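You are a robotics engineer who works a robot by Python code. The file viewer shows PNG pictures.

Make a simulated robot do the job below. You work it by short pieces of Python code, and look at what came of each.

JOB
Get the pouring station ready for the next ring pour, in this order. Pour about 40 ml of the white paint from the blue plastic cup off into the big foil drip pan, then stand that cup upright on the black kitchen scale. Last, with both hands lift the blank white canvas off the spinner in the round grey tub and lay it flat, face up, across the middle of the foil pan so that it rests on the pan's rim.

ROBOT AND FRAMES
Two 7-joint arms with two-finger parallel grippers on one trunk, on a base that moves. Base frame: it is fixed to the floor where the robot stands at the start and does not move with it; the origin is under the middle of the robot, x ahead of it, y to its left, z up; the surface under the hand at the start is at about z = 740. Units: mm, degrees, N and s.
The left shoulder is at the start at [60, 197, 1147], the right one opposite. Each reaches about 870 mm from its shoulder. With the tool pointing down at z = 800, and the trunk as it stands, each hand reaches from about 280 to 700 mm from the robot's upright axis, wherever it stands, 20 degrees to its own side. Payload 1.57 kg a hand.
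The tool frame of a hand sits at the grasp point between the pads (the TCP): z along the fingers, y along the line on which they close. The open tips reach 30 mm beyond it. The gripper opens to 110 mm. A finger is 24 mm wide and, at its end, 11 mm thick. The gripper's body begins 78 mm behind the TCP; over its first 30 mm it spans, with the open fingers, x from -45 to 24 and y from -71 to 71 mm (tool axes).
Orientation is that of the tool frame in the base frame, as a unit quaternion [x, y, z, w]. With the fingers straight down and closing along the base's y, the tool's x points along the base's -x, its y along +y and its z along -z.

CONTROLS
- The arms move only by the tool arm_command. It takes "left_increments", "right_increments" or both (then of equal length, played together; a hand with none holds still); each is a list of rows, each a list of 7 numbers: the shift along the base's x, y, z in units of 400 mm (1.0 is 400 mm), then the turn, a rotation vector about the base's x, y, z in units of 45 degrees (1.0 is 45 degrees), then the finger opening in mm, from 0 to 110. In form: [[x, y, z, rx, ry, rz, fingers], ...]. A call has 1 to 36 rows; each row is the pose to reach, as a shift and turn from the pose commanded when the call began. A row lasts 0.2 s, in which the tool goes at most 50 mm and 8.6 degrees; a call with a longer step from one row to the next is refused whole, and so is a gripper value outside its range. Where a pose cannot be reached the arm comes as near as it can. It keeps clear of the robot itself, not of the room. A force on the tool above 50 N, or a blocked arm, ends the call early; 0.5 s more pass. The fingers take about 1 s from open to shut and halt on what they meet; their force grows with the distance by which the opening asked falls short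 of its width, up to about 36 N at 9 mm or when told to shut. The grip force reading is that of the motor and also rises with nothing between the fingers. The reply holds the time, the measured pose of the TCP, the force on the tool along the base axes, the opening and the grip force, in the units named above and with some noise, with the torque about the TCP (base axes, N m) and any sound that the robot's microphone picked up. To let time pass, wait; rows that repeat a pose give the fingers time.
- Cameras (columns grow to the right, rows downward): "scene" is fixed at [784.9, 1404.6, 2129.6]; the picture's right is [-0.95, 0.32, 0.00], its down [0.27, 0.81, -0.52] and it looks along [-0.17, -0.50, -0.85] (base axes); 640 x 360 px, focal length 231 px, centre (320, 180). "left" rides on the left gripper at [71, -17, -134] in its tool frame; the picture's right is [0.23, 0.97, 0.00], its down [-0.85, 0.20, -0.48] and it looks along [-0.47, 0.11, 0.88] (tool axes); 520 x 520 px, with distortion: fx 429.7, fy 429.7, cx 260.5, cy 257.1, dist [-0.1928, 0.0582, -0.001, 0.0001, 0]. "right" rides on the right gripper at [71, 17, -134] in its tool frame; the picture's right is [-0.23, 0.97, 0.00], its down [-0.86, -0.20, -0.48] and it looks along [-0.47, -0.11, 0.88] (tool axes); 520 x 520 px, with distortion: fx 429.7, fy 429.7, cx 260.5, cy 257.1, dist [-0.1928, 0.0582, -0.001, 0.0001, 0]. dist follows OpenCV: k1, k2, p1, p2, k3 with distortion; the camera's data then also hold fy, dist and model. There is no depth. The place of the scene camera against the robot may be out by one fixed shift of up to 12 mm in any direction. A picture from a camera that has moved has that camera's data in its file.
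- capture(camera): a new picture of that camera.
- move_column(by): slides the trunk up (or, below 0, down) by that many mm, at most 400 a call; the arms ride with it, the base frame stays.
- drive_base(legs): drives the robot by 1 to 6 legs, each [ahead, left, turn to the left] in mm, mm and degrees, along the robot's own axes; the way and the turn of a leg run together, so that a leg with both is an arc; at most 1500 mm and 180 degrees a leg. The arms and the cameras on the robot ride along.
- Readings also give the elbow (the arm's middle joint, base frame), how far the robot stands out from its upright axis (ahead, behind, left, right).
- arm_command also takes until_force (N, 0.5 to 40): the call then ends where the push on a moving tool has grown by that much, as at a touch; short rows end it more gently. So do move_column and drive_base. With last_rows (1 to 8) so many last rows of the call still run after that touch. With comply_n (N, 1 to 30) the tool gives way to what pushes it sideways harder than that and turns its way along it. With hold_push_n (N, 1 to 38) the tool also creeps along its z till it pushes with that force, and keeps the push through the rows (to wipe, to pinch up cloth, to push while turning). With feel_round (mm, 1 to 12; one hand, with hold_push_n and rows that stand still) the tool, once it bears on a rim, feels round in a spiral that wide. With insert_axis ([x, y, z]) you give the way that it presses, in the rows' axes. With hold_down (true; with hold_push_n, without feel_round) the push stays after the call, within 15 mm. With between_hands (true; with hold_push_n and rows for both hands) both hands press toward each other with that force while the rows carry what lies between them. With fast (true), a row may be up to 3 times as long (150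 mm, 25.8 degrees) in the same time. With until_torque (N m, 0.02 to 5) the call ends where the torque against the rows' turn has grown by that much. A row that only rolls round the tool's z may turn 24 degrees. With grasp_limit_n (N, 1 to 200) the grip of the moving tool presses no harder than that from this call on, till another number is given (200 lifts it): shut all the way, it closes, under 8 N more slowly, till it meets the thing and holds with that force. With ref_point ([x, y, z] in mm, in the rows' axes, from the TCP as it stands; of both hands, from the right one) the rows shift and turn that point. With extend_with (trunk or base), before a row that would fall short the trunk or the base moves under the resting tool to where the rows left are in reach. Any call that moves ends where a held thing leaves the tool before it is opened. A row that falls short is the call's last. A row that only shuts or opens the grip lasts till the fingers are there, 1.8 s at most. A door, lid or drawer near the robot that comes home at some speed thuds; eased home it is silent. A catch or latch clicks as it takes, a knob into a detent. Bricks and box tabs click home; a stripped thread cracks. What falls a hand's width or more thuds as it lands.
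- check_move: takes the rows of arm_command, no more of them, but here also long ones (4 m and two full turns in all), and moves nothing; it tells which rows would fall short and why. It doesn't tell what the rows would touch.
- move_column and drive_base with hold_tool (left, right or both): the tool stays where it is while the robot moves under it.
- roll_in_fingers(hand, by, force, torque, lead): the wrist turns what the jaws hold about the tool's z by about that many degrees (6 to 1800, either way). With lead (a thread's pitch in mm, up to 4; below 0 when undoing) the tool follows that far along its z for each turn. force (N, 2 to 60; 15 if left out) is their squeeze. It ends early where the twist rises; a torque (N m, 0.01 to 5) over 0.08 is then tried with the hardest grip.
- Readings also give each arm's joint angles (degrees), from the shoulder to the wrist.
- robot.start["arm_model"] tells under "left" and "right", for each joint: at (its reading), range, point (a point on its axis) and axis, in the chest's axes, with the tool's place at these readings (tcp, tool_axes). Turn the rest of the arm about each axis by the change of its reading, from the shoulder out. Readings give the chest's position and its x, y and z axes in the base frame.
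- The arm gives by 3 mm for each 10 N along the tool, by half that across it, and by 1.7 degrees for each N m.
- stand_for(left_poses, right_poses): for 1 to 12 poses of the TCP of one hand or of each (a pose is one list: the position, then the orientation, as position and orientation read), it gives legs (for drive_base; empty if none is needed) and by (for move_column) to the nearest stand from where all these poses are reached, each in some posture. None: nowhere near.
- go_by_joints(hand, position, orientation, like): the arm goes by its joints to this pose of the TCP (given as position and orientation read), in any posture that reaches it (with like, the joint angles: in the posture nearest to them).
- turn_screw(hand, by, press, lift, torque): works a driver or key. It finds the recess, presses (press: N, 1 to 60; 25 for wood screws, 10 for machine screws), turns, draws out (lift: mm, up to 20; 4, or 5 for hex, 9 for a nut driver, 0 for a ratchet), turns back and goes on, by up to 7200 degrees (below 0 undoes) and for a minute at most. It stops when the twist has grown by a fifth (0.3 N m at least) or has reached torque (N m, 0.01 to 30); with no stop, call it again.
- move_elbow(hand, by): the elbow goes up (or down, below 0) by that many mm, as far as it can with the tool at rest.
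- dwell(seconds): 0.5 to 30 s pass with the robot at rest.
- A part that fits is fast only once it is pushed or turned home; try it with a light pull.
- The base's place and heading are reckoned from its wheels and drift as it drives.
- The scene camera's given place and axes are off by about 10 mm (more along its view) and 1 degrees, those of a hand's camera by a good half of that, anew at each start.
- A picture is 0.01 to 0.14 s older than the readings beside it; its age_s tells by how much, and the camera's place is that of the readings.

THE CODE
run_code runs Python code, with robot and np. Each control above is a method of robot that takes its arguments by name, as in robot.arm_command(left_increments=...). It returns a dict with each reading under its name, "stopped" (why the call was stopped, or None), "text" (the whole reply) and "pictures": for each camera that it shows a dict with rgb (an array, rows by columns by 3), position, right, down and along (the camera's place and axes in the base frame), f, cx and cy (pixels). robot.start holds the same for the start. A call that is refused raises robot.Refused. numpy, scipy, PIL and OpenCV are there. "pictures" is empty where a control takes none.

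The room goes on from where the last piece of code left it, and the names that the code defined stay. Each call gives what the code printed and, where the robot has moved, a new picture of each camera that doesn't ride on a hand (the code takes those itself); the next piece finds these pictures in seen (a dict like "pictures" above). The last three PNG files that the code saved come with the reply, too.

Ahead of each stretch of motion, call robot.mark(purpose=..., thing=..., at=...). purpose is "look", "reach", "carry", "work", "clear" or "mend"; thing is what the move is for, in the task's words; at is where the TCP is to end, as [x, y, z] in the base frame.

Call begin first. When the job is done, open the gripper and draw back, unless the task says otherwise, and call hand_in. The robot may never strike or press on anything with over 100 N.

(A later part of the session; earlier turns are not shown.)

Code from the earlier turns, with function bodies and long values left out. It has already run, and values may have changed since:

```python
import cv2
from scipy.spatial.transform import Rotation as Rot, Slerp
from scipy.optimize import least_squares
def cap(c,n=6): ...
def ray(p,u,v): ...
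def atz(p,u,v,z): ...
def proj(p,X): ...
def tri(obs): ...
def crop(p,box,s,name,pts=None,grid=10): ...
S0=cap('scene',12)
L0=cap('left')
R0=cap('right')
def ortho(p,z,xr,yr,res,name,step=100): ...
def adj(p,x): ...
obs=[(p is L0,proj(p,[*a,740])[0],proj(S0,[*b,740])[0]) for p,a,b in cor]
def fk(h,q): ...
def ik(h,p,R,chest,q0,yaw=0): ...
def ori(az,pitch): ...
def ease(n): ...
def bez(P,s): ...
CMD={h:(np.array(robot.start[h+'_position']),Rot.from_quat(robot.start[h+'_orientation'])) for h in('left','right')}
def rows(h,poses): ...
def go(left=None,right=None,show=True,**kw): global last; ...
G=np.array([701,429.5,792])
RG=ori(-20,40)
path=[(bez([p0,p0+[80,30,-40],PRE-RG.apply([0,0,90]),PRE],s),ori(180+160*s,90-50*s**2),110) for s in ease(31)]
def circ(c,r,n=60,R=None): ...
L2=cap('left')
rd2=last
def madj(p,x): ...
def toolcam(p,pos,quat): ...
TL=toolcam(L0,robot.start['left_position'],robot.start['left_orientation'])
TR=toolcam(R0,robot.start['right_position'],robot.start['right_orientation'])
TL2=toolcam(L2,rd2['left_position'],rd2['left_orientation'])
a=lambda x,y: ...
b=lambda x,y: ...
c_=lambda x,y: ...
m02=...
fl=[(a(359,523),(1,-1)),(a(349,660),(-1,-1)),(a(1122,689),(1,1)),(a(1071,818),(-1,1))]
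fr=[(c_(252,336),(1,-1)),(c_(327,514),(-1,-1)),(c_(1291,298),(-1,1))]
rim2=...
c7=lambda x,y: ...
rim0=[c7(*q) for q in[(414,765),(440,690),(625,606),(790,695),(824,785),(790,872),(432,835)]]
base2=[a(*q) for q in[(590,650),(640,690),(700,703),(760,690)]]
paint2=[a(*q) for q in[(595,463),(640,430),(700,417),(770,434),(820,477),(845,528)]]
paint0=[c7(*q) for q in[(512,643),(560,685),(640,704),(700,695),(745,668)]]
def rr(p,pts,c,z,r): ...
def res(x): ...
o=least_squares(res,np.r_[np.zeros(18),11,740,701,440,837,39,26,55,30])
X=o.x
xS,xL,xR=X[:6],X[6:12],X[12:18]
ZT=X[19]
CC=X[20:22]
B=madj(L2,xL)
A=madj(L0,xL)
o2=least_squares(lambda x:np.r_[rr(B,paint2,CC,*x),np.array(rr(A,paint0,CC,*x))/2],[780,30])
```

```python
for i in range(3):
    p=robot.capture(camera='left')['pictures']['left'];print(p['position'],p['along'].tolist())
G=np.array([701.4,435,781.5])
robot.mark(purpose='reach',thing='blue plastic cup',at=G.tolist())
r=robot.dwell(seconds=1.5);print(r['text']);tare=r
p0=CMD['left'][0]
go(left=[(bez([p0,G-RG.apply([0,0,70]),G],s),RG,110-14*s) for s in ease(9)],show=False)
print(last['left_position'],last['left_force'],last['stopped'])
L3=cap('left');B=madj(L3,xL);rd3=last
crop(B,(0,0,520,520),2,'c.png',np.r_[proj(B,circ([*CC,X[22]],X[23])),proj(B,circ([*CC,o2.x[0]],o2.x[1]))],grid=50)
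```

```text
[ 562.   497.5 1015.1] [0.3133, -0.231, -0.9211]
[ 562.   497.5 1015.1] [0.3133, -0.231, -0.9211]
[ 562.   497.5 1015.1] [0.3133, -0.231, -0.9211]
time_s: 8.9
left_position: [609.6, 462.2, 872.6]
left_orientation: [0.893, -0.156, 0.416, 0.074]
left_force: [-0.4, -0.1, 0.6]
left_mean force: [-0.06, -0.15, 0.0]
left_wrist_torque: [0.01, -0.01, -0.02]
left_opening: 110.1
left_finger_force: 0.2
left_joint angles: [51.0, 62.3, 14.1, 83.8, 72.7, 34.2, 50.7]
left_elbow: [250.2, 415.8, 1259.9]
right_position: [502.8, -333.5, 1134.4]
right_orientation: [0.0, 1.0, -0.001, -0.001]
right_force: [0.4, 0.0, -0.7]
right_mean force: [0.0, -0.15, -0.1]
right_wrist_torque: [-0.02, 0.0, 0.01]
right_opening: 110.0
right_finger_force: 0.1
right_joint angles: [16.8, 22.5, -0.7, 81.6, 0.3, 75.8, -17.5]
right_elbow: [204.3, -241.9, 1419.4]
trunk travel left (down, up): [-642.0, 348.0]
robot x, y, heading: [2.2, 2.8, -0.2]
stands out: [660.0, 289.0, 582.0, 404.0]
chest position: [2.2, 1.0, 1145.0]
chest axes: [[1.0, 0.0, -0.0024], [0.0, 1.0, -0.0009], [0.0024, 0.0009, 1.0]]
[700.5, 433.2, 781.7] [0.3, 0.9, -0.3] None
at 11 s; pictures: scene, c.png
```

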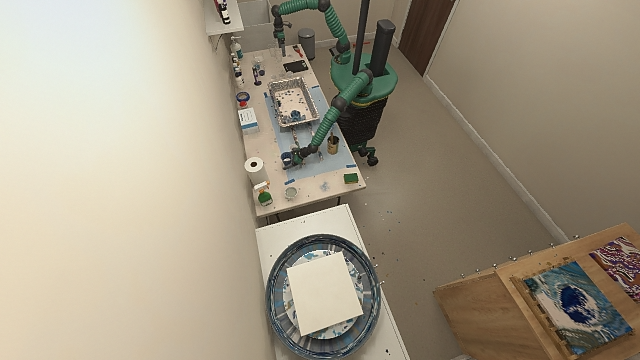

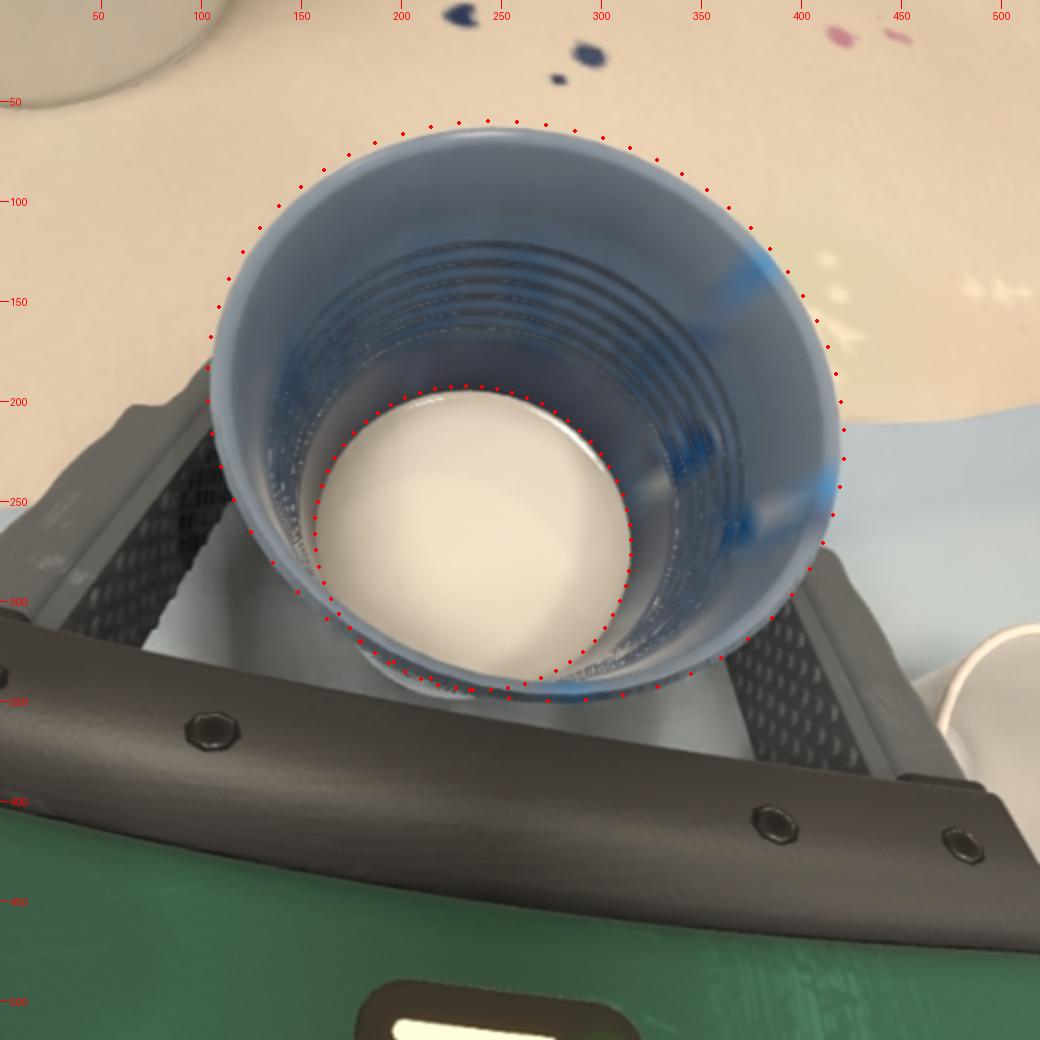

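```python
go(left=[(G,RG,0)],grasp_limit_n=7.5)
L4=cap('left');B=madj(L4,xL);rd4=last
crop(B,(0,0,520,520),2,'c.png',np.r_[proj(B,circ([*CC,X[22]],X[23])),proj(B,circ([*CC,o2.x[0]],o2.x[1]))],grid=50)
ch=np.array(last['chest position'])
for az,dy in((-40,-550),(-55,-550),(-40,-650)):
  q=np.array(last['left_joint angles']);c2=ch+[-15,dy,0];print(az,dy)
  for p,R,c in [(G+[0,0,100],RG,ch),([520,-130,930],ori(az,40),c2),([500,-140,870],ori(az,65),c2),([490,-150,850],ori(az,90),c2),([480,-160,850],ori(az,115),c2),([490,-150,850],ori(az,80),c2),([520,-150,900],ori(az,40),c2),([430,-400,900],ori(az-10,40),c2),([365,-640,805],ori(az-20,40),c2)]:
    q,e,pts=ik('left',p,R,c,q);print(p,q,round(e,1),pts[3],pts[5])
```

```text
time_s: 13.6
left_position: [700.7, 433.2, 782.0]
left_orientation: [0.892, -0.159, 0.416, 0.074]
left_force: [0.2, 0.9, 0.2]
left_mean force: [-0.1, 0.13, 0.13]
left_wrist_torque: [0.01, -0.01, -0.02]
left_opening: 66.3
left_finger_force: 6.1
left_joint angles: [37.7, 85.2, 10.2, 51.5, 68.2, 34.0, 64.5]
left_elbow: [312.7, 383.1, 1141.9]
right_position: [502.8, -333.7, 1134.3]
right_orientation: [0.0, 1.0, 0.0, -0.001]
right_force: [-0.2, 0.1, -0.1]
right_mean force: [0.12, 0.12, 0.13]
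right_wrist_torque: [0.0, -0.02, -0.02]
right_opening: 110.0
right_finger_force: 0.1
right_joint angles: [16.8, 22.5, -0.7, 81.7, 0.3, 75.8, -17.5]
right_elbow: [204.4, -239.6, 1421.9]
left joints allow a turn about the tool's z of: [290.0, -110.0]
trunk travel left (down, up): [-642.0, 348.0]
robot x, y, heading: [2.2, 2.8, -0.2]
stands out: [744.0, 289.0, 550.0, 404.0]
chest position: [2.5, 0.7, 1145.0]
chest axes: [[1.0, 0.0, -0.0026], [0.0, 1.0, -0.0007], [0.0026, 0.0007, 1.0]]
-40 -550
[701.4 435.  881.5] [37.3 69.9  8.4 63.1 66.7 35.1 70.5] 0.0 [ 305.   377.7 1220.1] [ 526.5  498.7 1037.7]
[520, -130, 930] [52.7 51.6  9.5 92.4 59.1 51.8 48.4] 0.0 [ 210.2 -144.8 1311.9] [ 377.4  -10.4 1086.2]
[500, -140, 870] [33.3 49.6 -4.3 95.  46.9 39.1 66. ] 0.0 [ 260.3 -207.5 1320.9] [ 421.3  -74.  1090.2]
[490, -150, 850] [  7.   55.  -25.1  89.2  30.6  43.   94.4] 0.0 [ 313.9 -303.9 1298.6] [ 490. -150. 1093.]
[480, -160, 850] [ -8.6  67.8 -38.2  75.4  17.5  60.5 115.8] 0.0 [ 343.2 -375.2 1238.4] [ 558.7 -226.  1070.2]
[490, -150, 850] [ 16.2  51.7 -17.6  93.8  38.7  38.4  81.8] 0.0 [ 296.2 -268.  1312.6] [ 457.7 -122.9 1089.3]
[520, -150, 900] [45.4 53.7  1.7 95.  69.4 52.9 40.4] 0.0 [ 236.3 -159.8 1301.8] [ 377.4  -30.4 1056.2]
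[430, -400, 900] [ 27.3  40.1   7.7 136.5 106.6  44.1   2.8] 0.0 [ 248.9 -252.6 1361.4] [ 310.3 -257.4 1056.2]
[365, -640, 805] [-13.5  61.7  14.  131.6 155.   54.  -21.6] 0.0 [ 324.8 -428.1 1263.9] [ 271.9 -478.8  961.2]
-55 -550
[701.4 435.  881.5] [37.3 69.9  8.4 63.1 66.7 35.1 70.5] 0.0 [ 305.   377.7 1220.1] [ 526.5  498.7 1037.7]
[520, -130, 930] [49.7 58.2  6.6 77.3 48.4 66.3 50.3] 0.0 [ 231.1 -139.5 1280. ] [ 413.2   22.5 1086.2]
[500, -140, 870] [34.2 53.1 -3.8 87.3 39.2 47.8 59.6] 0.0 [ 266.6 -198.7 1304.9] [ 441.1  -55.9 1090.2]
[490, -150, 850] [  9.5  54.1 -21.6  89.1  26.4  41.9  82.2] 0.0 [ 310.2 -294.9 1301.9] [ 490. -150. 1093.]
[480, -160, 850] [-11.8  64.5 -37.7  83.1  14.2  50.8 104.7] 0.0 [ 335.8 -391.1 1255. ] [ 538.9 -244.1 1070.2]
[490, -150, 850] [ 18.1  52.8 -15.9  90.8  34.9  41.9  70.1] 0.0 [ 296.7 -259.8 1307.4] [ 465.8 -115.4 1089.3]
[520, -150, 900] [45.4 59.9  2.1 80.5 54.6 64.2 44.8] 0.0 [ 247.3 -149.4 1271.6] [ 413.2    2.5 1056.2]
[430, -400, 900] [ 36.1  43.6  15.7 126.8  77.5  40.3  16.8] 0.0 [ 243.5 -219.3 1348.1] [ 351.3 -231.3 1056.2]
[365, -640, 805] [ -5.9  61.6  15.  125.8 131.1  42.8 -17.5] 0.0 [ 332.1 -391.2 1264.5] [ 316.8 -460.2  961.2]
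-40 -650
[701.4 435.  881.5] [37.3 69.9  8.4 63.1 66.7 35.1 70.5] 0.0 [ 305.   377.7 1220.1] [ 526.5  498.7 1037.7]
[520, -130, 930] [54.9 62.8  3.3 67.  52.8 66.3 57.1] 0.0 [ 214.9 -214.1 1256.7] [ 377.4  -10.4 1086.2]
[500, -140, 870] [40.  59.2 -8.6 74.5 42.2 52.4 67.6] 0.0 [ 259.9 -265.3 1275.5] [ 421.3  -74.  1090.2]
[490, -150, 850] [ 19.5  62.1 -25.1  73.1  28.8  51.   89. ] 0.0 [ 313.1 -341.4 1263.4] [ 490. -150. 1093.]
[480, -160, 850] [  4.7  72.8 -38.6  62.8  16.3  63.3 108.6] 0.0 [ 347.3 -405.4 1212.1] [ 558.7 -226.  1070.2]
[490, -150, 850] [ 26.7  59.8 -19.5  76.5  36.2  48.8  78.5] 0.0 [ 294.8 -313.6 1273.8] [ 457.7 -122.9 1089.3]
[520, -150, 900] [51.9 63.9  0.2 71.6 58.3 63.8 51.6] 0.0 [ 226.9 -220.6 1251.5] [ 377.4  -30.4 1056.2]
[430, -400, 900] [ 46.   42.8  10.5 126.8  80.2  43.6  15.8] 0.0 [ 213.7 -286.5 1350.8] [ 310.3 -257.4 1056.2]
[365, -640, 805] [  6.7  62.1  11.1 136.9 136.5  53.6 -26.2] 0.0 [ 334.6 -425.2 1261.5] [ 271.9 -478.8  961.2]
at 14 s; pictures: scene, c.png
```

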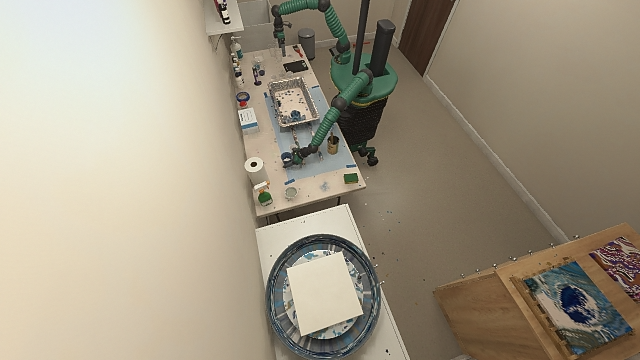

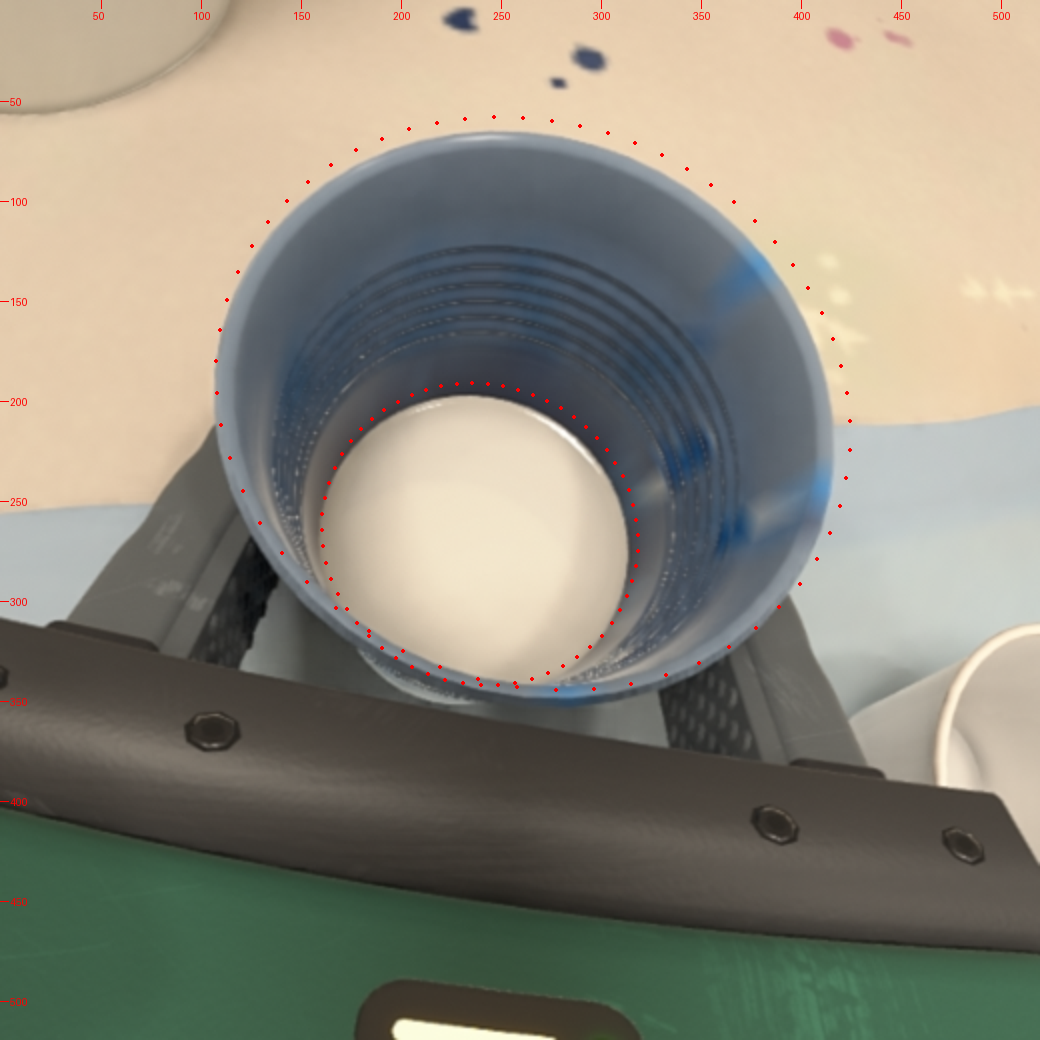

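```python
def slerp(A,B,s):return Rot.from_rotvec((B*A.inv()).as_rotvec()*s)*A
def brief(r=None,h=('left',)):
    r=r or last
    print('t',r['time_s'],'stopped',r['stopped'],'base',r['robot x, y, heading'],'chest',r['chest position'])
    for k in h:print(k,*[(n,r.get(k+'_'+n)) for n in('position','orientation','force','mean force','wrist_torque','opening','finger_force','joint angles')])
    ex=[l for l in r['text'].split('\n') if not l.startswith(('left_','right_','time_s','trunk','robot x','stands','chest'))]
    if ex:print(ex)
robot.mark(purpose='carry',thing='blue plastic cup',at=[510,-150,930])
E=np.array([526,430,930.]);RP=ori(-45,40)
go(left=[(bez([G,G+[0,0,110],E+[110,0,0],E],s),slerp(RG,RP,s**2),0) for s in ease(16)],show=False);brief()
L5=cap('left');rd5=last
crop(L5,(0,0,520,520),2,'c.png',grid=50)
```

```text
t 17.2 stopped None base [2.2, 2.8, -0.2] chest [2.1, 1.0, 1145.0]
left ('position', [524.7, 429.5, 931.9]) ('orientation', [0.837, -0.348, 0.391, 0.161]) ('force', [0.3, 0.3, -1.3]) ('mean force', None) ('wrist_torque', [0.01, -0.01, -0.02]) ('opening', 66.3) ('finger_force', 5.9) ('joint angles', [53.8, 52.9, 9.0, 88.3, 53.8, 57.2, 48.9])
["left joints allow a turn about the tool's z of: [290.0, -130.0]"]
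at 17 s; pictures: scene, c.png
```

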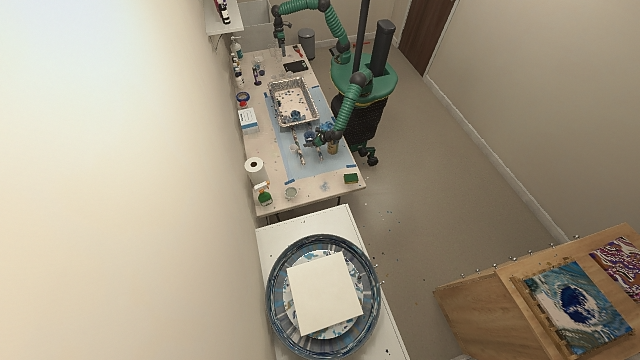

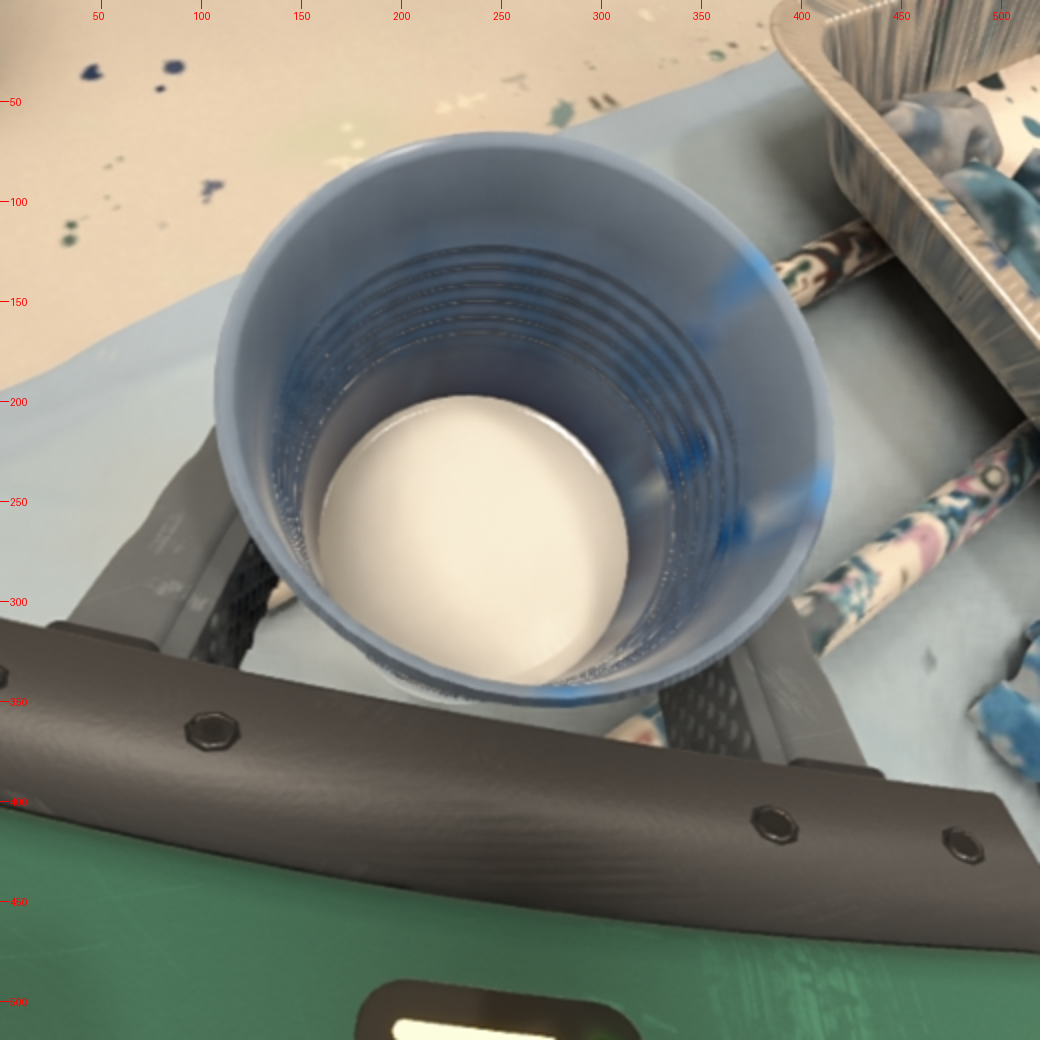

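```python
def drive(legs,**kw):
    global last
    b0=np.array(last['robot x, y, heading']);last=robot.drive_base(legs=legs,**kw);b1=np.array(last['robot x, y, heading'])
    Y=Rot.from_euler('z',b1[2]-b0[2],degrees=True)
    for h in CMD:
        p,R=CMD[h];CMD[h]=(Y.apply(p-[*b0[:2],0])+[*b1[:2],0],Y*R)
    brief(h=('left','right'))
drive([[-16,-560,0]])
last=robot.dwell(seconds=6);brief();w0=last
L6=cap('left');R6=cap('right');S6=cap('scene',12);rd6=last
print(CMD['left'][0])
crop(L6,(0,0,520,520),2,'c.png',grid=50);crop(R6,(0,0,520,520),2,'b.png',grid=50);crop(S6,(220,10,380,170),7,'a.png')
```

```text
t 20.6 stopped None base [-17.6, -554.7, -0.7] chest [-15.6, -552.7, 1145.4]
left ('position', [512.2, -132.5, 931.2]) ('orientation', [0.835, -0.352, 0.39, 0.164]) ('force', [0.7, 0.5, -1.5]) ('mean force', None) ('wrist_torque', [-0.01, -0.02, -0.03]) ('opening', 66.3) ('finger_force', 6.5) ('joint angles', [53.7, 53.0, 8.9, 88.1, 53.7, 57.3, 49.0])
right ('position', [479.8, -893.7, 1134.3]) ('orientation', [0.007, 1.0, -0.001, -0.001]) ('force', [-0.4, 0.3, -0.8]) ('mean force', None) ('wrist_torque', [0.01, -0.02, 0.02]) ('opening', 110.0) ('finger_force', 0.1) ('joint angles', [16.8, 22.5, -0.7, 81.6, 0.3, 75.8, -17.5])
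t 26.6 stopped None base [-17.6, -554.8, -0.7] chest [-16.7, -554.8, 1144.5]
left ('position', [512.9, -133.1, 932.1]) ('orientation', [0.834, -0.353, 0.39, 0.165]) ('force', [0.3, -0.5, -0.8]) ('mean force', [0.04, 0.03, -1.16]) ('wrist_torque', [0.02, -0.03, -0.02]) ('opening', 66.3) ('finger_force', 5.6) ('joint angles', [53.7, 53.0, 8.9, 88.1, 53.7, 57.3, 49.0])
[ 509.9 -132.1  930. ]
at 27 s; pictures: scene, c.png, b.png, a.png
```

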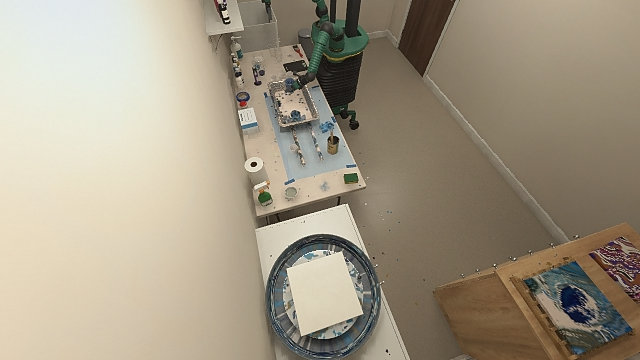

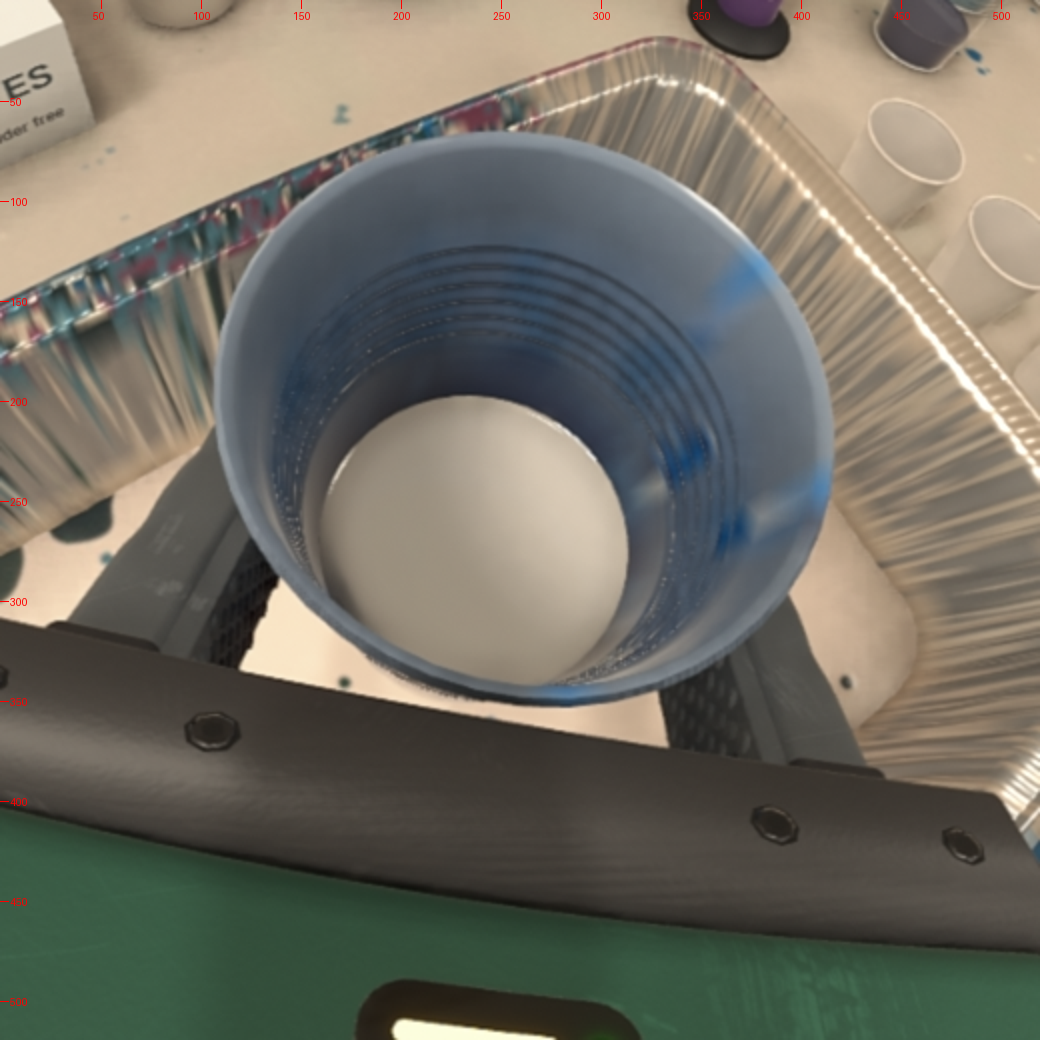

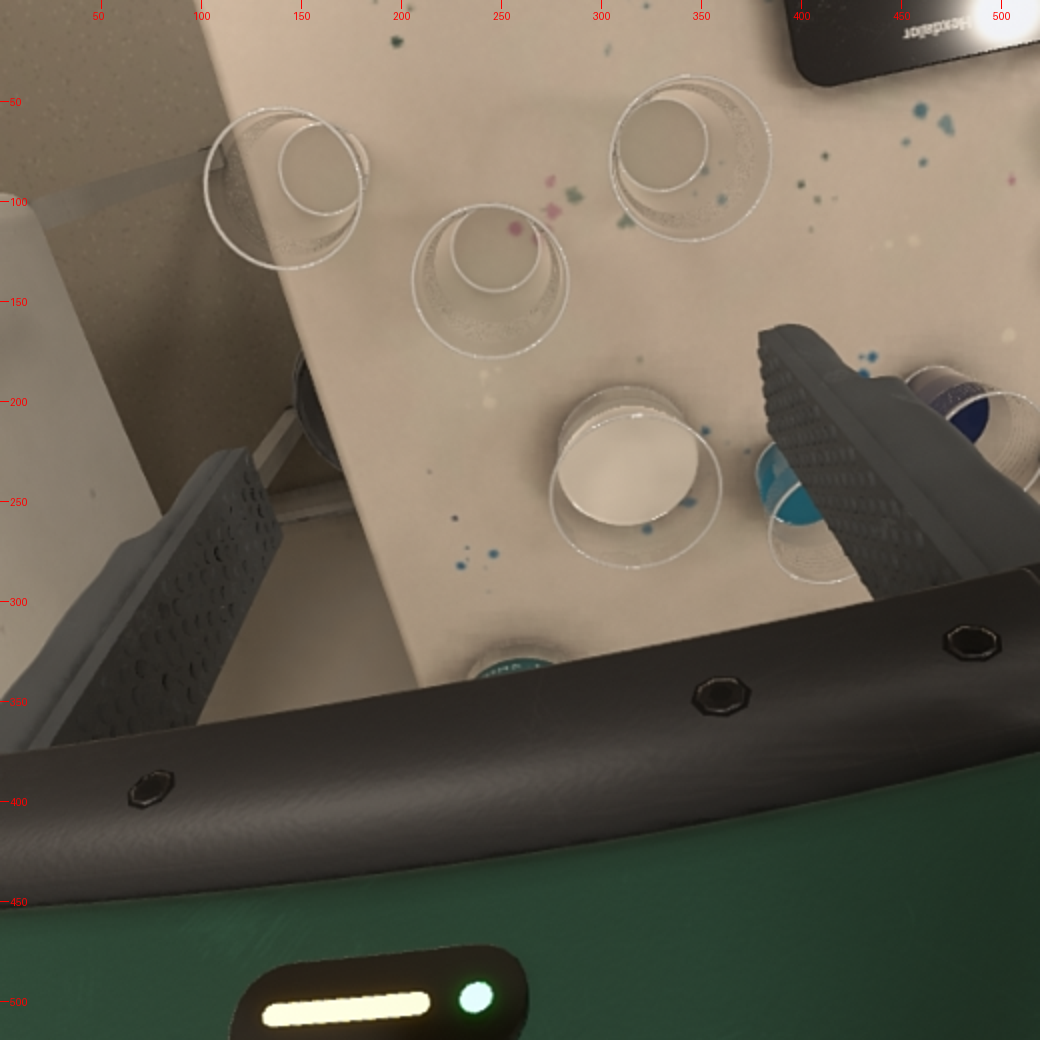

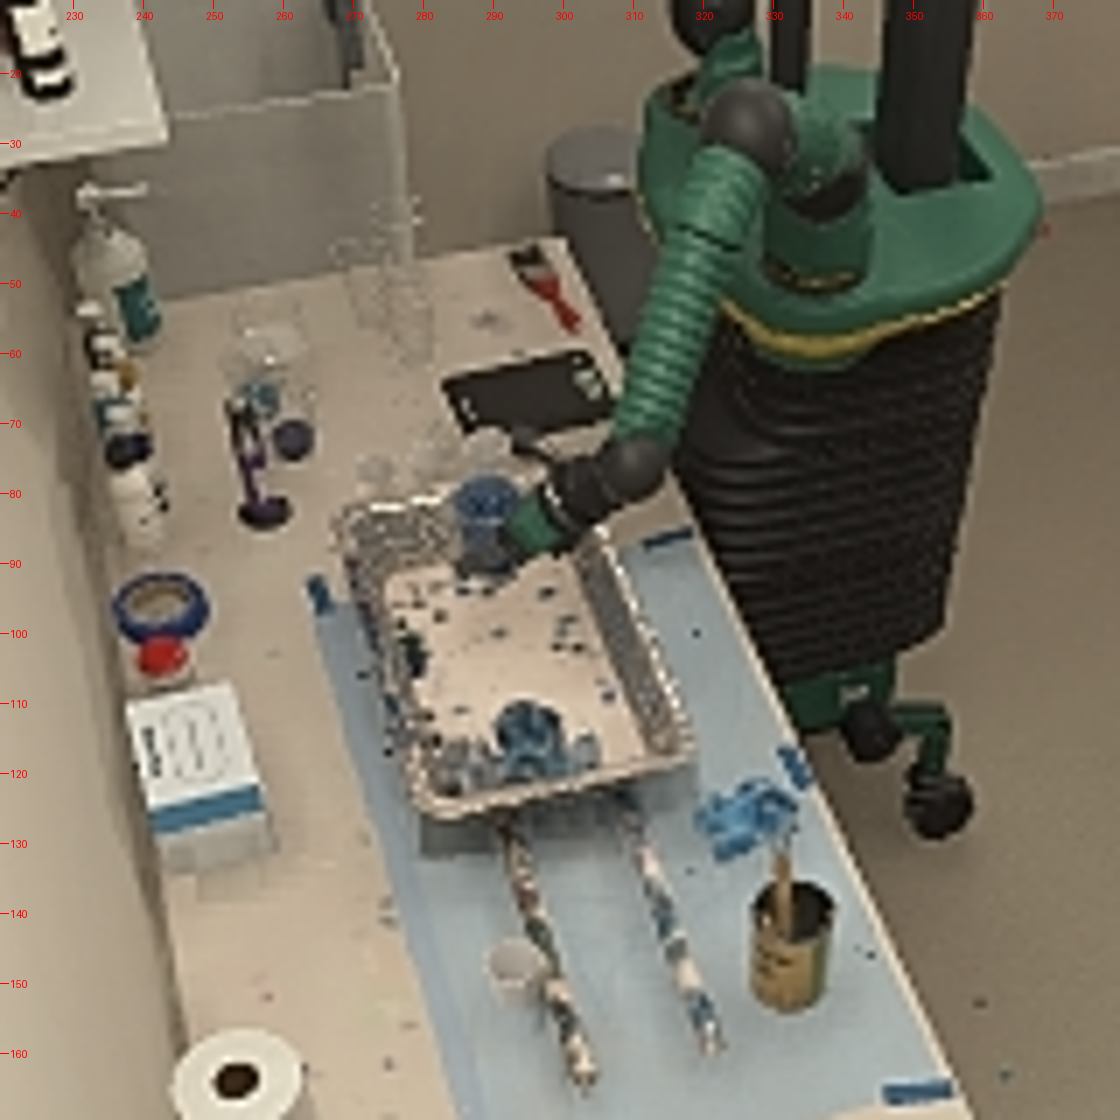

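```python
# nominal tool camera
TL['position']=np.array([71.,-17,-134]);TR['position']=np.array([71.,17,-134])
TLc=madj(TL,xL);TRc=madj(TR,xR)
def edgefit(p,uv,w=8,sign=1,ch=None):
    g=p['rgb'].astype(np.float32);g=g[...,0]-g[...,2] if ch is None else ch(g)
    g=cv2.GaussianBlur(g,(0,0),.7)
    t=np.roll(uv,-1,0)-np.roll(uv,1,0);n=np.c_[t[:,1],-t[:,0]];n/=np.linalg.norm(n,axis=1)[:,None]
    n*=np.sign(np.sum(n*(uv-uv.mean(0)),1))[:,None];s=np.arange(-w,w+.01,.25);out=[];st=[]
    for a,b in zip(uv,n):
        q=(a+s[:,None]*b).astype(np.float32);v=cv2.remap(g,q[:,0][None],q[:,1][None],cv2.INTER_CUBIC)[0]
        d=sign*np.gradient(v);i=d.argmax();out.append(q[i]);st.append(d[i])
    return np.array(out),np.array(st)
for nm,LL,rd in(('L3',L3,rd3),('L6',L6,rd6)):
    Rt=ori(0,40);cam=dict(TLc)
    for k in('position','right','down','along'):cam[k]=Rt.apply(TLc[k])
    cam['rgb']=LL['rgb']
    e,st=edgefit(cam,proj(cam,circ([0,0,53],40.3)),w=9);ok=(st>np.median(st)*.8)&(e[:,1]<290)|(e[:,1]>340)&(st>.7)
    o=least_squares(lambda x:rr(cam,e[ok],x[:2],x[2],x[3])+[(x[2]-54)/1],[0,0,54,40],loss='soft_l1',f_scale=.2);print(nm,'rim',o.x)
    e2,st=edgefit(cam,proj(cam,circ([0,0,-8],30.3)),w=8,sign=-1,ch=lambda g:g[...,0]);ok2=e2[:,1]<290
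    o3=least_squares(lambda x:rr(cam,e2[ok2],o.x[:2],x[0],x[1]),[-8,30],loss='soft_l1',f_scale=.2);print(nm,'paint',o3.x)
crop(cam,(90,50,440,370),3,'c.png',np.r_[e[ok],e2[ok2]],grid=50)
CAMC=cam
hh,xx=np.meshgrid(np.arange(2.5,98,.25)+.125,np.arange(-40,40,.25)+.125);rad=lambda h:30.4+(h-36.4)*.128
ww=2*np.sqrt(np.clip(rad(hh)**2-xx**2,0,None))*.0625/1000
def vol(t,head=0):
    t=np.radians(t);z=(hh-98)*np.cos(t)-(xx-rad(98))*np.sin(t);return ww[z<head].sum()
V0=ww[hh<36.4].sum();print(V0,ww.sum(),[(h,round(ww[hh<h].sum(),1)) for h in(18,20,22,24,26)])
for t in range(58,82,2):print(t,round(vol(t),1),round(vol(t,2),1),round(vol(t,4),1))
A=madj(R0,xR);B=madj(L6,xL)
print('smear',atz(A,*c_(1138,557),738),atz(B,171,56.5,738))
print('pink',tri([(A,*c_(1185,397)),(B,237,58)]))
print('dot',tri([(A,451.5,150.5),(B,53,279)]),tri([(A,438,143),(B,53,279)]),tri([(A,*c_(1249,149)),(B,53,279)]))
print('cup',tri([(A,139,208),(B,457.5,70.5)]))
```

```text
L3 rim [-0.6  1.1 54.  40.2]
L3 paint [-8.2 30.3]
L6 rim [-1.3  1.7 54.  40. ]
L6 paint [-5.2 28.5]
85.33306710273376 314.2855201701991 [(18, np.float64(35.7)), (20, np.float64(40.6)), (22, np.float64(45.7)), (24, np.float64(50.9)), (26, np.float64(56.2))]
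58 101.6 113.2 125.1
60 90.0 101.4 113.3
62 78.6 89.8 101.5
64 67.7 78.5 89.9
66 57.3 67.7 78.7
68 47.4 57.3 67.9
70 38.2 47.5 57.6
72 29.6 38.3 47.9
74 21.7 29.8 38.8
76 14.8 22.0 30.4
78 8.7 15.1 22.7
80 3.8 9.1 15.8
smear [ 778.2 -267.9  738. ] [ 775.9 -263.4  738. ]
pink (array([ 667.3, -255.6,  833.2]), [array([0.3, 0.8]), array([0.8, 1. ])])
dot (array([668.3, -48.7, 616.6]), [array([1.6, 4. ]), array([4.4, 4.7])]) (array([676.3, -49.1, 572.1]), [array([4.7, 9. ]), array([11.1,  9.8])]) (array([1087.6,   28.1, -419. ]), [array([2.4, 4.2]), array([4.4, 3.7])])
cup (array([ 589.6, -502.5,  785. ]), [array([0.2, 0.8]), array([0.5, 0.8])])
at 27 s; pictures: c.png
```

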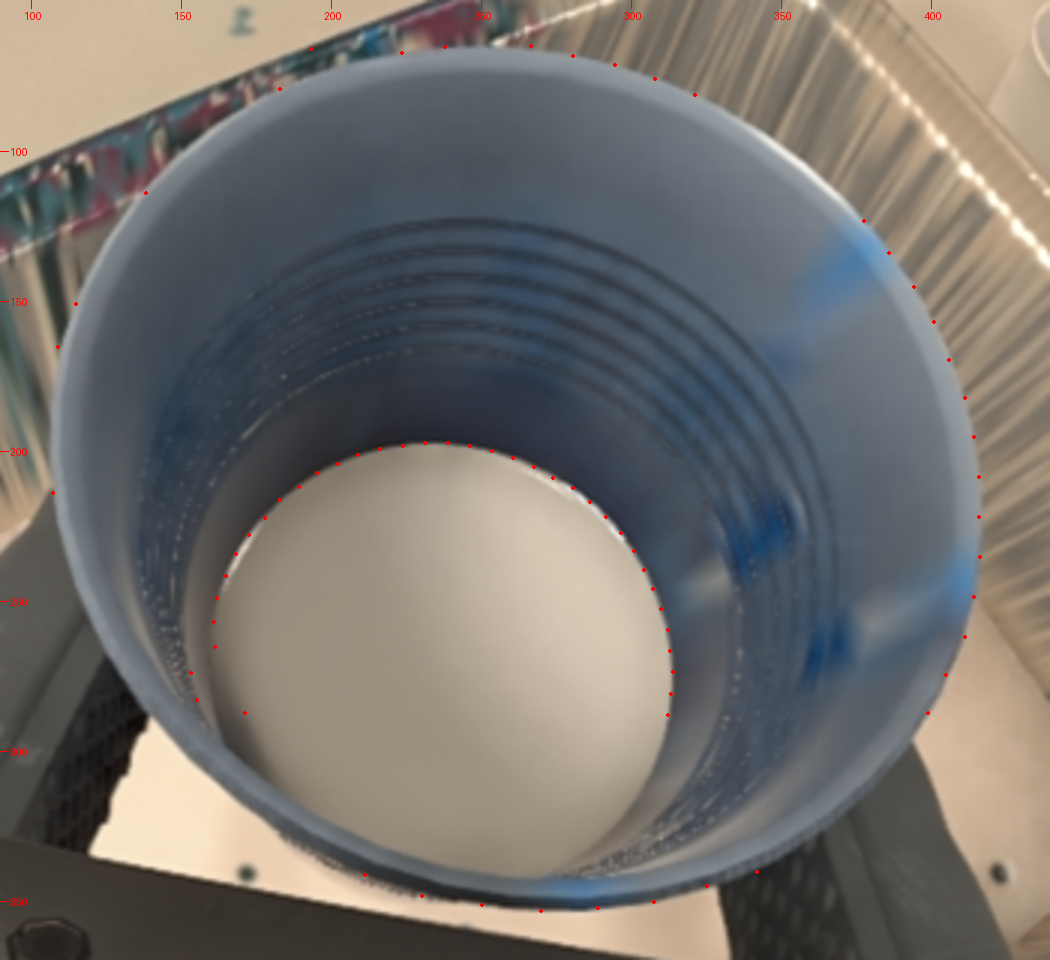

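```python
AZ=-45.5;LIPT=ori(0,40).inv().apply([39,0,54])
LIP=np.array([525,-170,838.])
def pourpose(t,lip=LIP):
    R=ori(AZ,40+t);return (lip-R.apply(LIPT),R,0)
robot.mark(purpose='work',thing='pour white paint from the blue plastic cup into the foil drip pan',at=pourpose(69)[0].tolist())
l0=CMD['left'][0]+CMD['left'][1].apply(LIPT)
path=[pourpose(58*s,l0+(LIP-l0)*s) for s in ease(20)]
print(robot.check_move(left_increments=rows('left',path+[pourpose(66),pourpose(74),pourpose(80)]))['text'])
go(left=path,show=False);brief()
def tilt_now():
    z=Rot.from_quat(last['left_orientation']).apply(ori(0,40).inv().apply([0,0,1]));return np.degrees(np.arccos(z[2]))
def surf(t,V):
    from scipy.optimize import brentq
    hd=brentq(lambda h:vol(t,h)-V,-120,30);tt=np.radians(t);out=[]
    for ph in np.linspace(0,2*np.pi,90,endpoint=False):
        f=lambda h:(h-98)*np.cos(tt)-(rad(h)*np.cos(ph)-rad(98))*np.sin(tt)-hd
        h=-f(0)/(f(1)-f(0))
        if 2.5<=h<=98:out.append([rad(h)*np.cos(ph)-1.3,rad(h)*np.sin(ph)*.98+1.2,h-44])
        elif h<2.5:
            x=((2.5-98)*np.cos(tt)-hd)/np.sin(tt)+rad(98);y=rad(2.5)*np.sin(ph)
            if np.hypot(x,y)<rad(2.5):out.append([x-1.3,y+1.2,2.5-44])
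    return np.array(out)
def look(Vs):
    global LP
    LP=cap('left',3);cam=dict(CAMC);cam['rgb']=LP['rgb'];t=tilt_now();print('tilt',t)
    crop(cam,(60,0,460,370),3,'c.png',np.concatenate([proj(cam,surf(t,V)) for V in Vs]),grid=50)
look([85.3])
```

```text
every row is in reach
t 31.3 stopped None base [-17.6, -554.8, -0.7] chest [-14.2, -555.0, 1145.9]
left ('position', [481.2, -123.3, 844.2]) ('orientation', [0.92, -0.386, -0.066, -0.027]) ('force', [-0.8, -0.7, -1.2]) ('mean force', None) ('wrist_torque', [-0.02, 0.0, -0.01]) ('opening', 66.3) ('finger_force', 5.7) ('joint angles', [8.5, 58.2, -25.8, 83.8, 20.1, 45.7, 96.9])
["left joints allow a turn about the tool's z of: [320.0, -100.0]"]
tilt 58.17610888099755
at 31 s; pictures: scene, c.png
```

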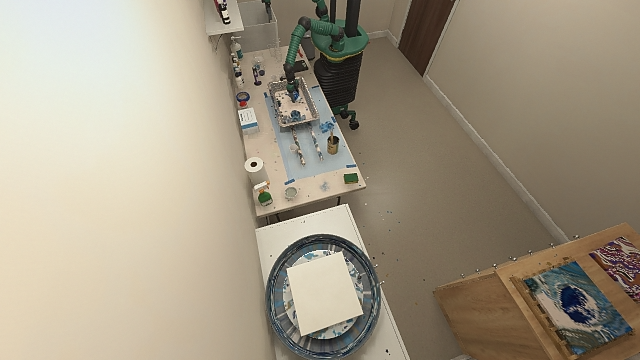

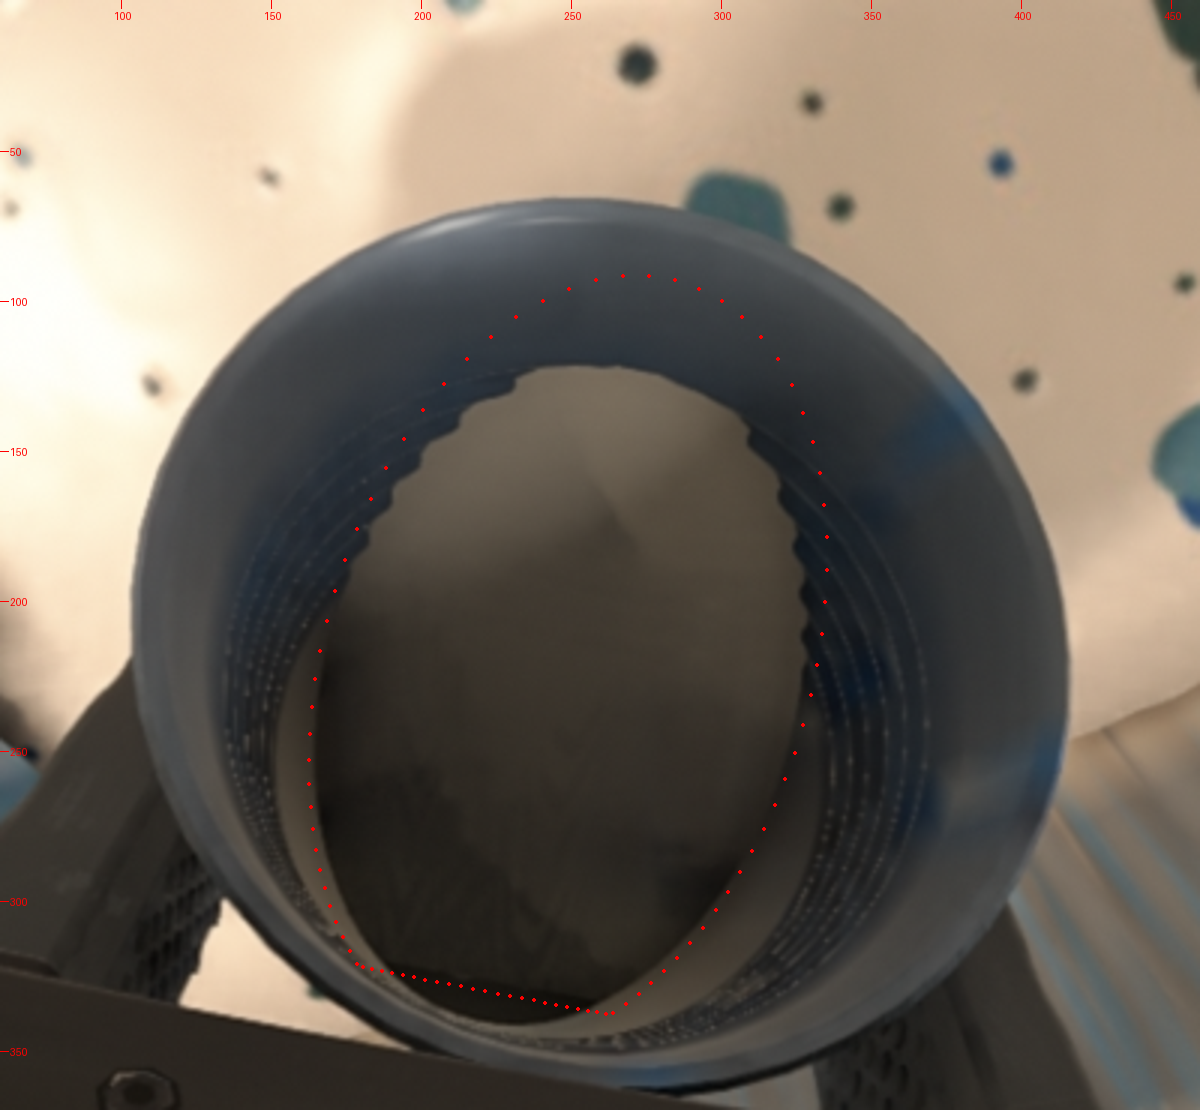

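```python
c3=lambda x,y:(60+x/3-.5,y/3-.5)
rimA=[(90+x/3-.5,50+y/3-.5) for x,y in[(52,420),(100,255),(230,118),(470,46),(700,96),(890,254),(981,515),(925,715),(750,871),(560,911),(340,863),(130,665)]]
rimB=[c3(*q) for q in[(132,600),(180,420),(300,286),(570,197),(790,245),(980,422),(1070,675),(1012,890),(830,1056),(650,1088),(400,1028),(220,880)]]
PIV=np.array([0,0,15.])
def cupcam(slip,sh=(0,0,0)):
    R=Rot.from_euler('y',slip,degrees=True);c=dict(CAMC)
    c['position']=R.apply(CAMC['position']-PIV)+PIV-np.array(sh)
    for k in('right','down','along'):c[k]=R.apply(CAMC[k])
    return c
def ell(cam,pts,x):
    Q=np.array([atz(cam,*q,54)[:2] for q in pts])-x[:2];return (np.hypot(Q[:,0]/x[2],Q[:,1]/x[3])-1)*40
oa=least_squares(lambda x:ell(CAMC,rimA,x),[0,0,40,40]);print(oa.x,oa.fun)
ob=least_squares(lambda x:ell(cupcam(x[0]),rimB,oa.x),[0]);print(ob.x,ob.fun)
ob2=least_squares(lambda x:np.r_[ell(cupcam(x[0],x[1:]),rimB,oa.x),x[1:]*.1],[0,0,0,0]);print(ob2.x,ob2.fun)
cam=cupcam(ob.x[0]);cam['rgb']=(255*(LP['rgb']/255.)**.6).astype(np.uint8)
crop(cam,(60,0,460,370),3,'c.png',np.r_[proj(cam,surf(58.2-ob.x[0],85.3)),proj(cam,circ([-1.3,1.5,54],40))],grid=50)
```

```text
[-1.1  1.2 40.2 39.1] [ 0.3  0.2 -0.1 -0.   0.1 -0.1  0.  -0.1  0.1  0.1  0.2 -0.6]
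[3.3] [ 0.5  0.5  0.1 -0.   0.2 -1.2 -0.   0.1  0.4 -0.3 -0.4  0.3]
[ 2.3 -0.7  0.3  0.3] [ 0.1  0.1 -0.2  0.1  0.5 -0.9  0.1  0.2  0.5 -0.2 -0.4  0.1 -0.1  0.
  0. ]
at 31 s; pictures: c.png
```

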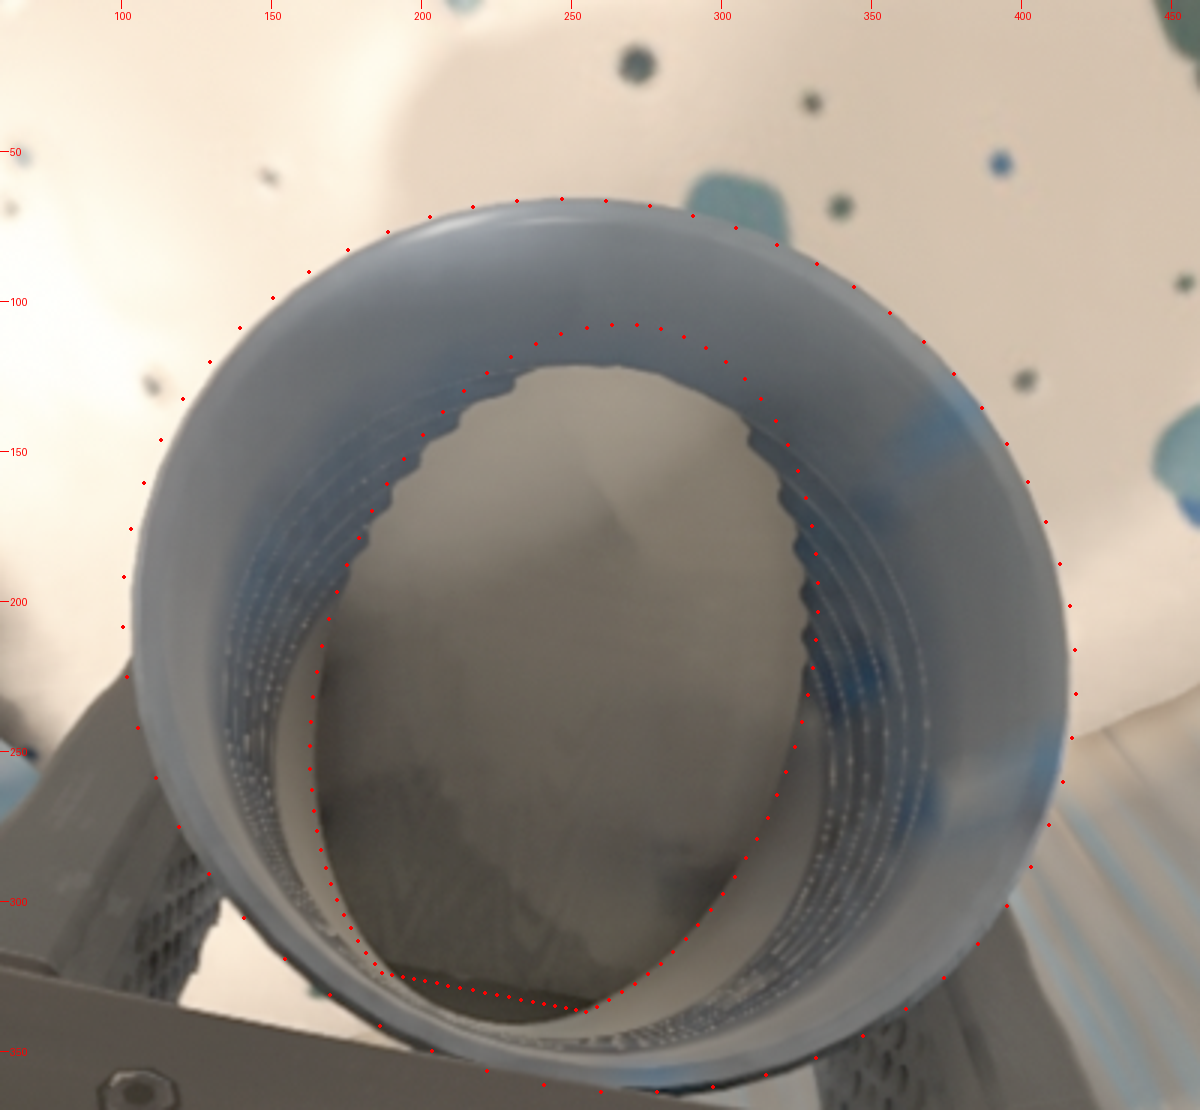

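```python
go(left=[pourpose(58+11*s) for s in ease(8)]+[pourpose(69)]*8,show=False)
LP=robot.capture(camera='left')['pictures']['left'];brief()
def show(slip,Vs):
    cam=cupcam(slip);cam['rgb']=(255*(LP['rgb']/255.)**.6).astype(np.uint8);t=tilt_now();print('tilt',t)
    crop(cam,(60,0,460,400),3,'c.png',np.concatenate([proj(cam,surf(t-slip,V)) for V in Vs]+[proj(cam,circ([0,0,0],1)*[40.2,39.1,1]+[-1.1,1.2,54])]),grid=50)
show(3.3,[65])
```

```text
t 34.6 stopped None base [-17.6, -554.8, -0.7] chest [-14.2, -555.1, 1145.9]
left ('position', [482.8, -123.3, 856.0]) ('orientation', [0.909, -0.383, -0.155, -0.063]) ('force', [0.2, -0.5, -1.5]) ('mean force', [-0.1, -0.1, -1.24]) ('wrist_torque', [-0.02, 0.01, 0.0]) ('opening', 66.2) ('finger_force', 5.3) ('joint angles', [0.8, 62.6, -32.6, 78.1, 14.3, 53.5, 106.1])
["left joints allow a turn about the tool's z of: [320.0, -90.0]"]
tilt 69.25276344940033
at 35 s; pictures: scene, c.png
```

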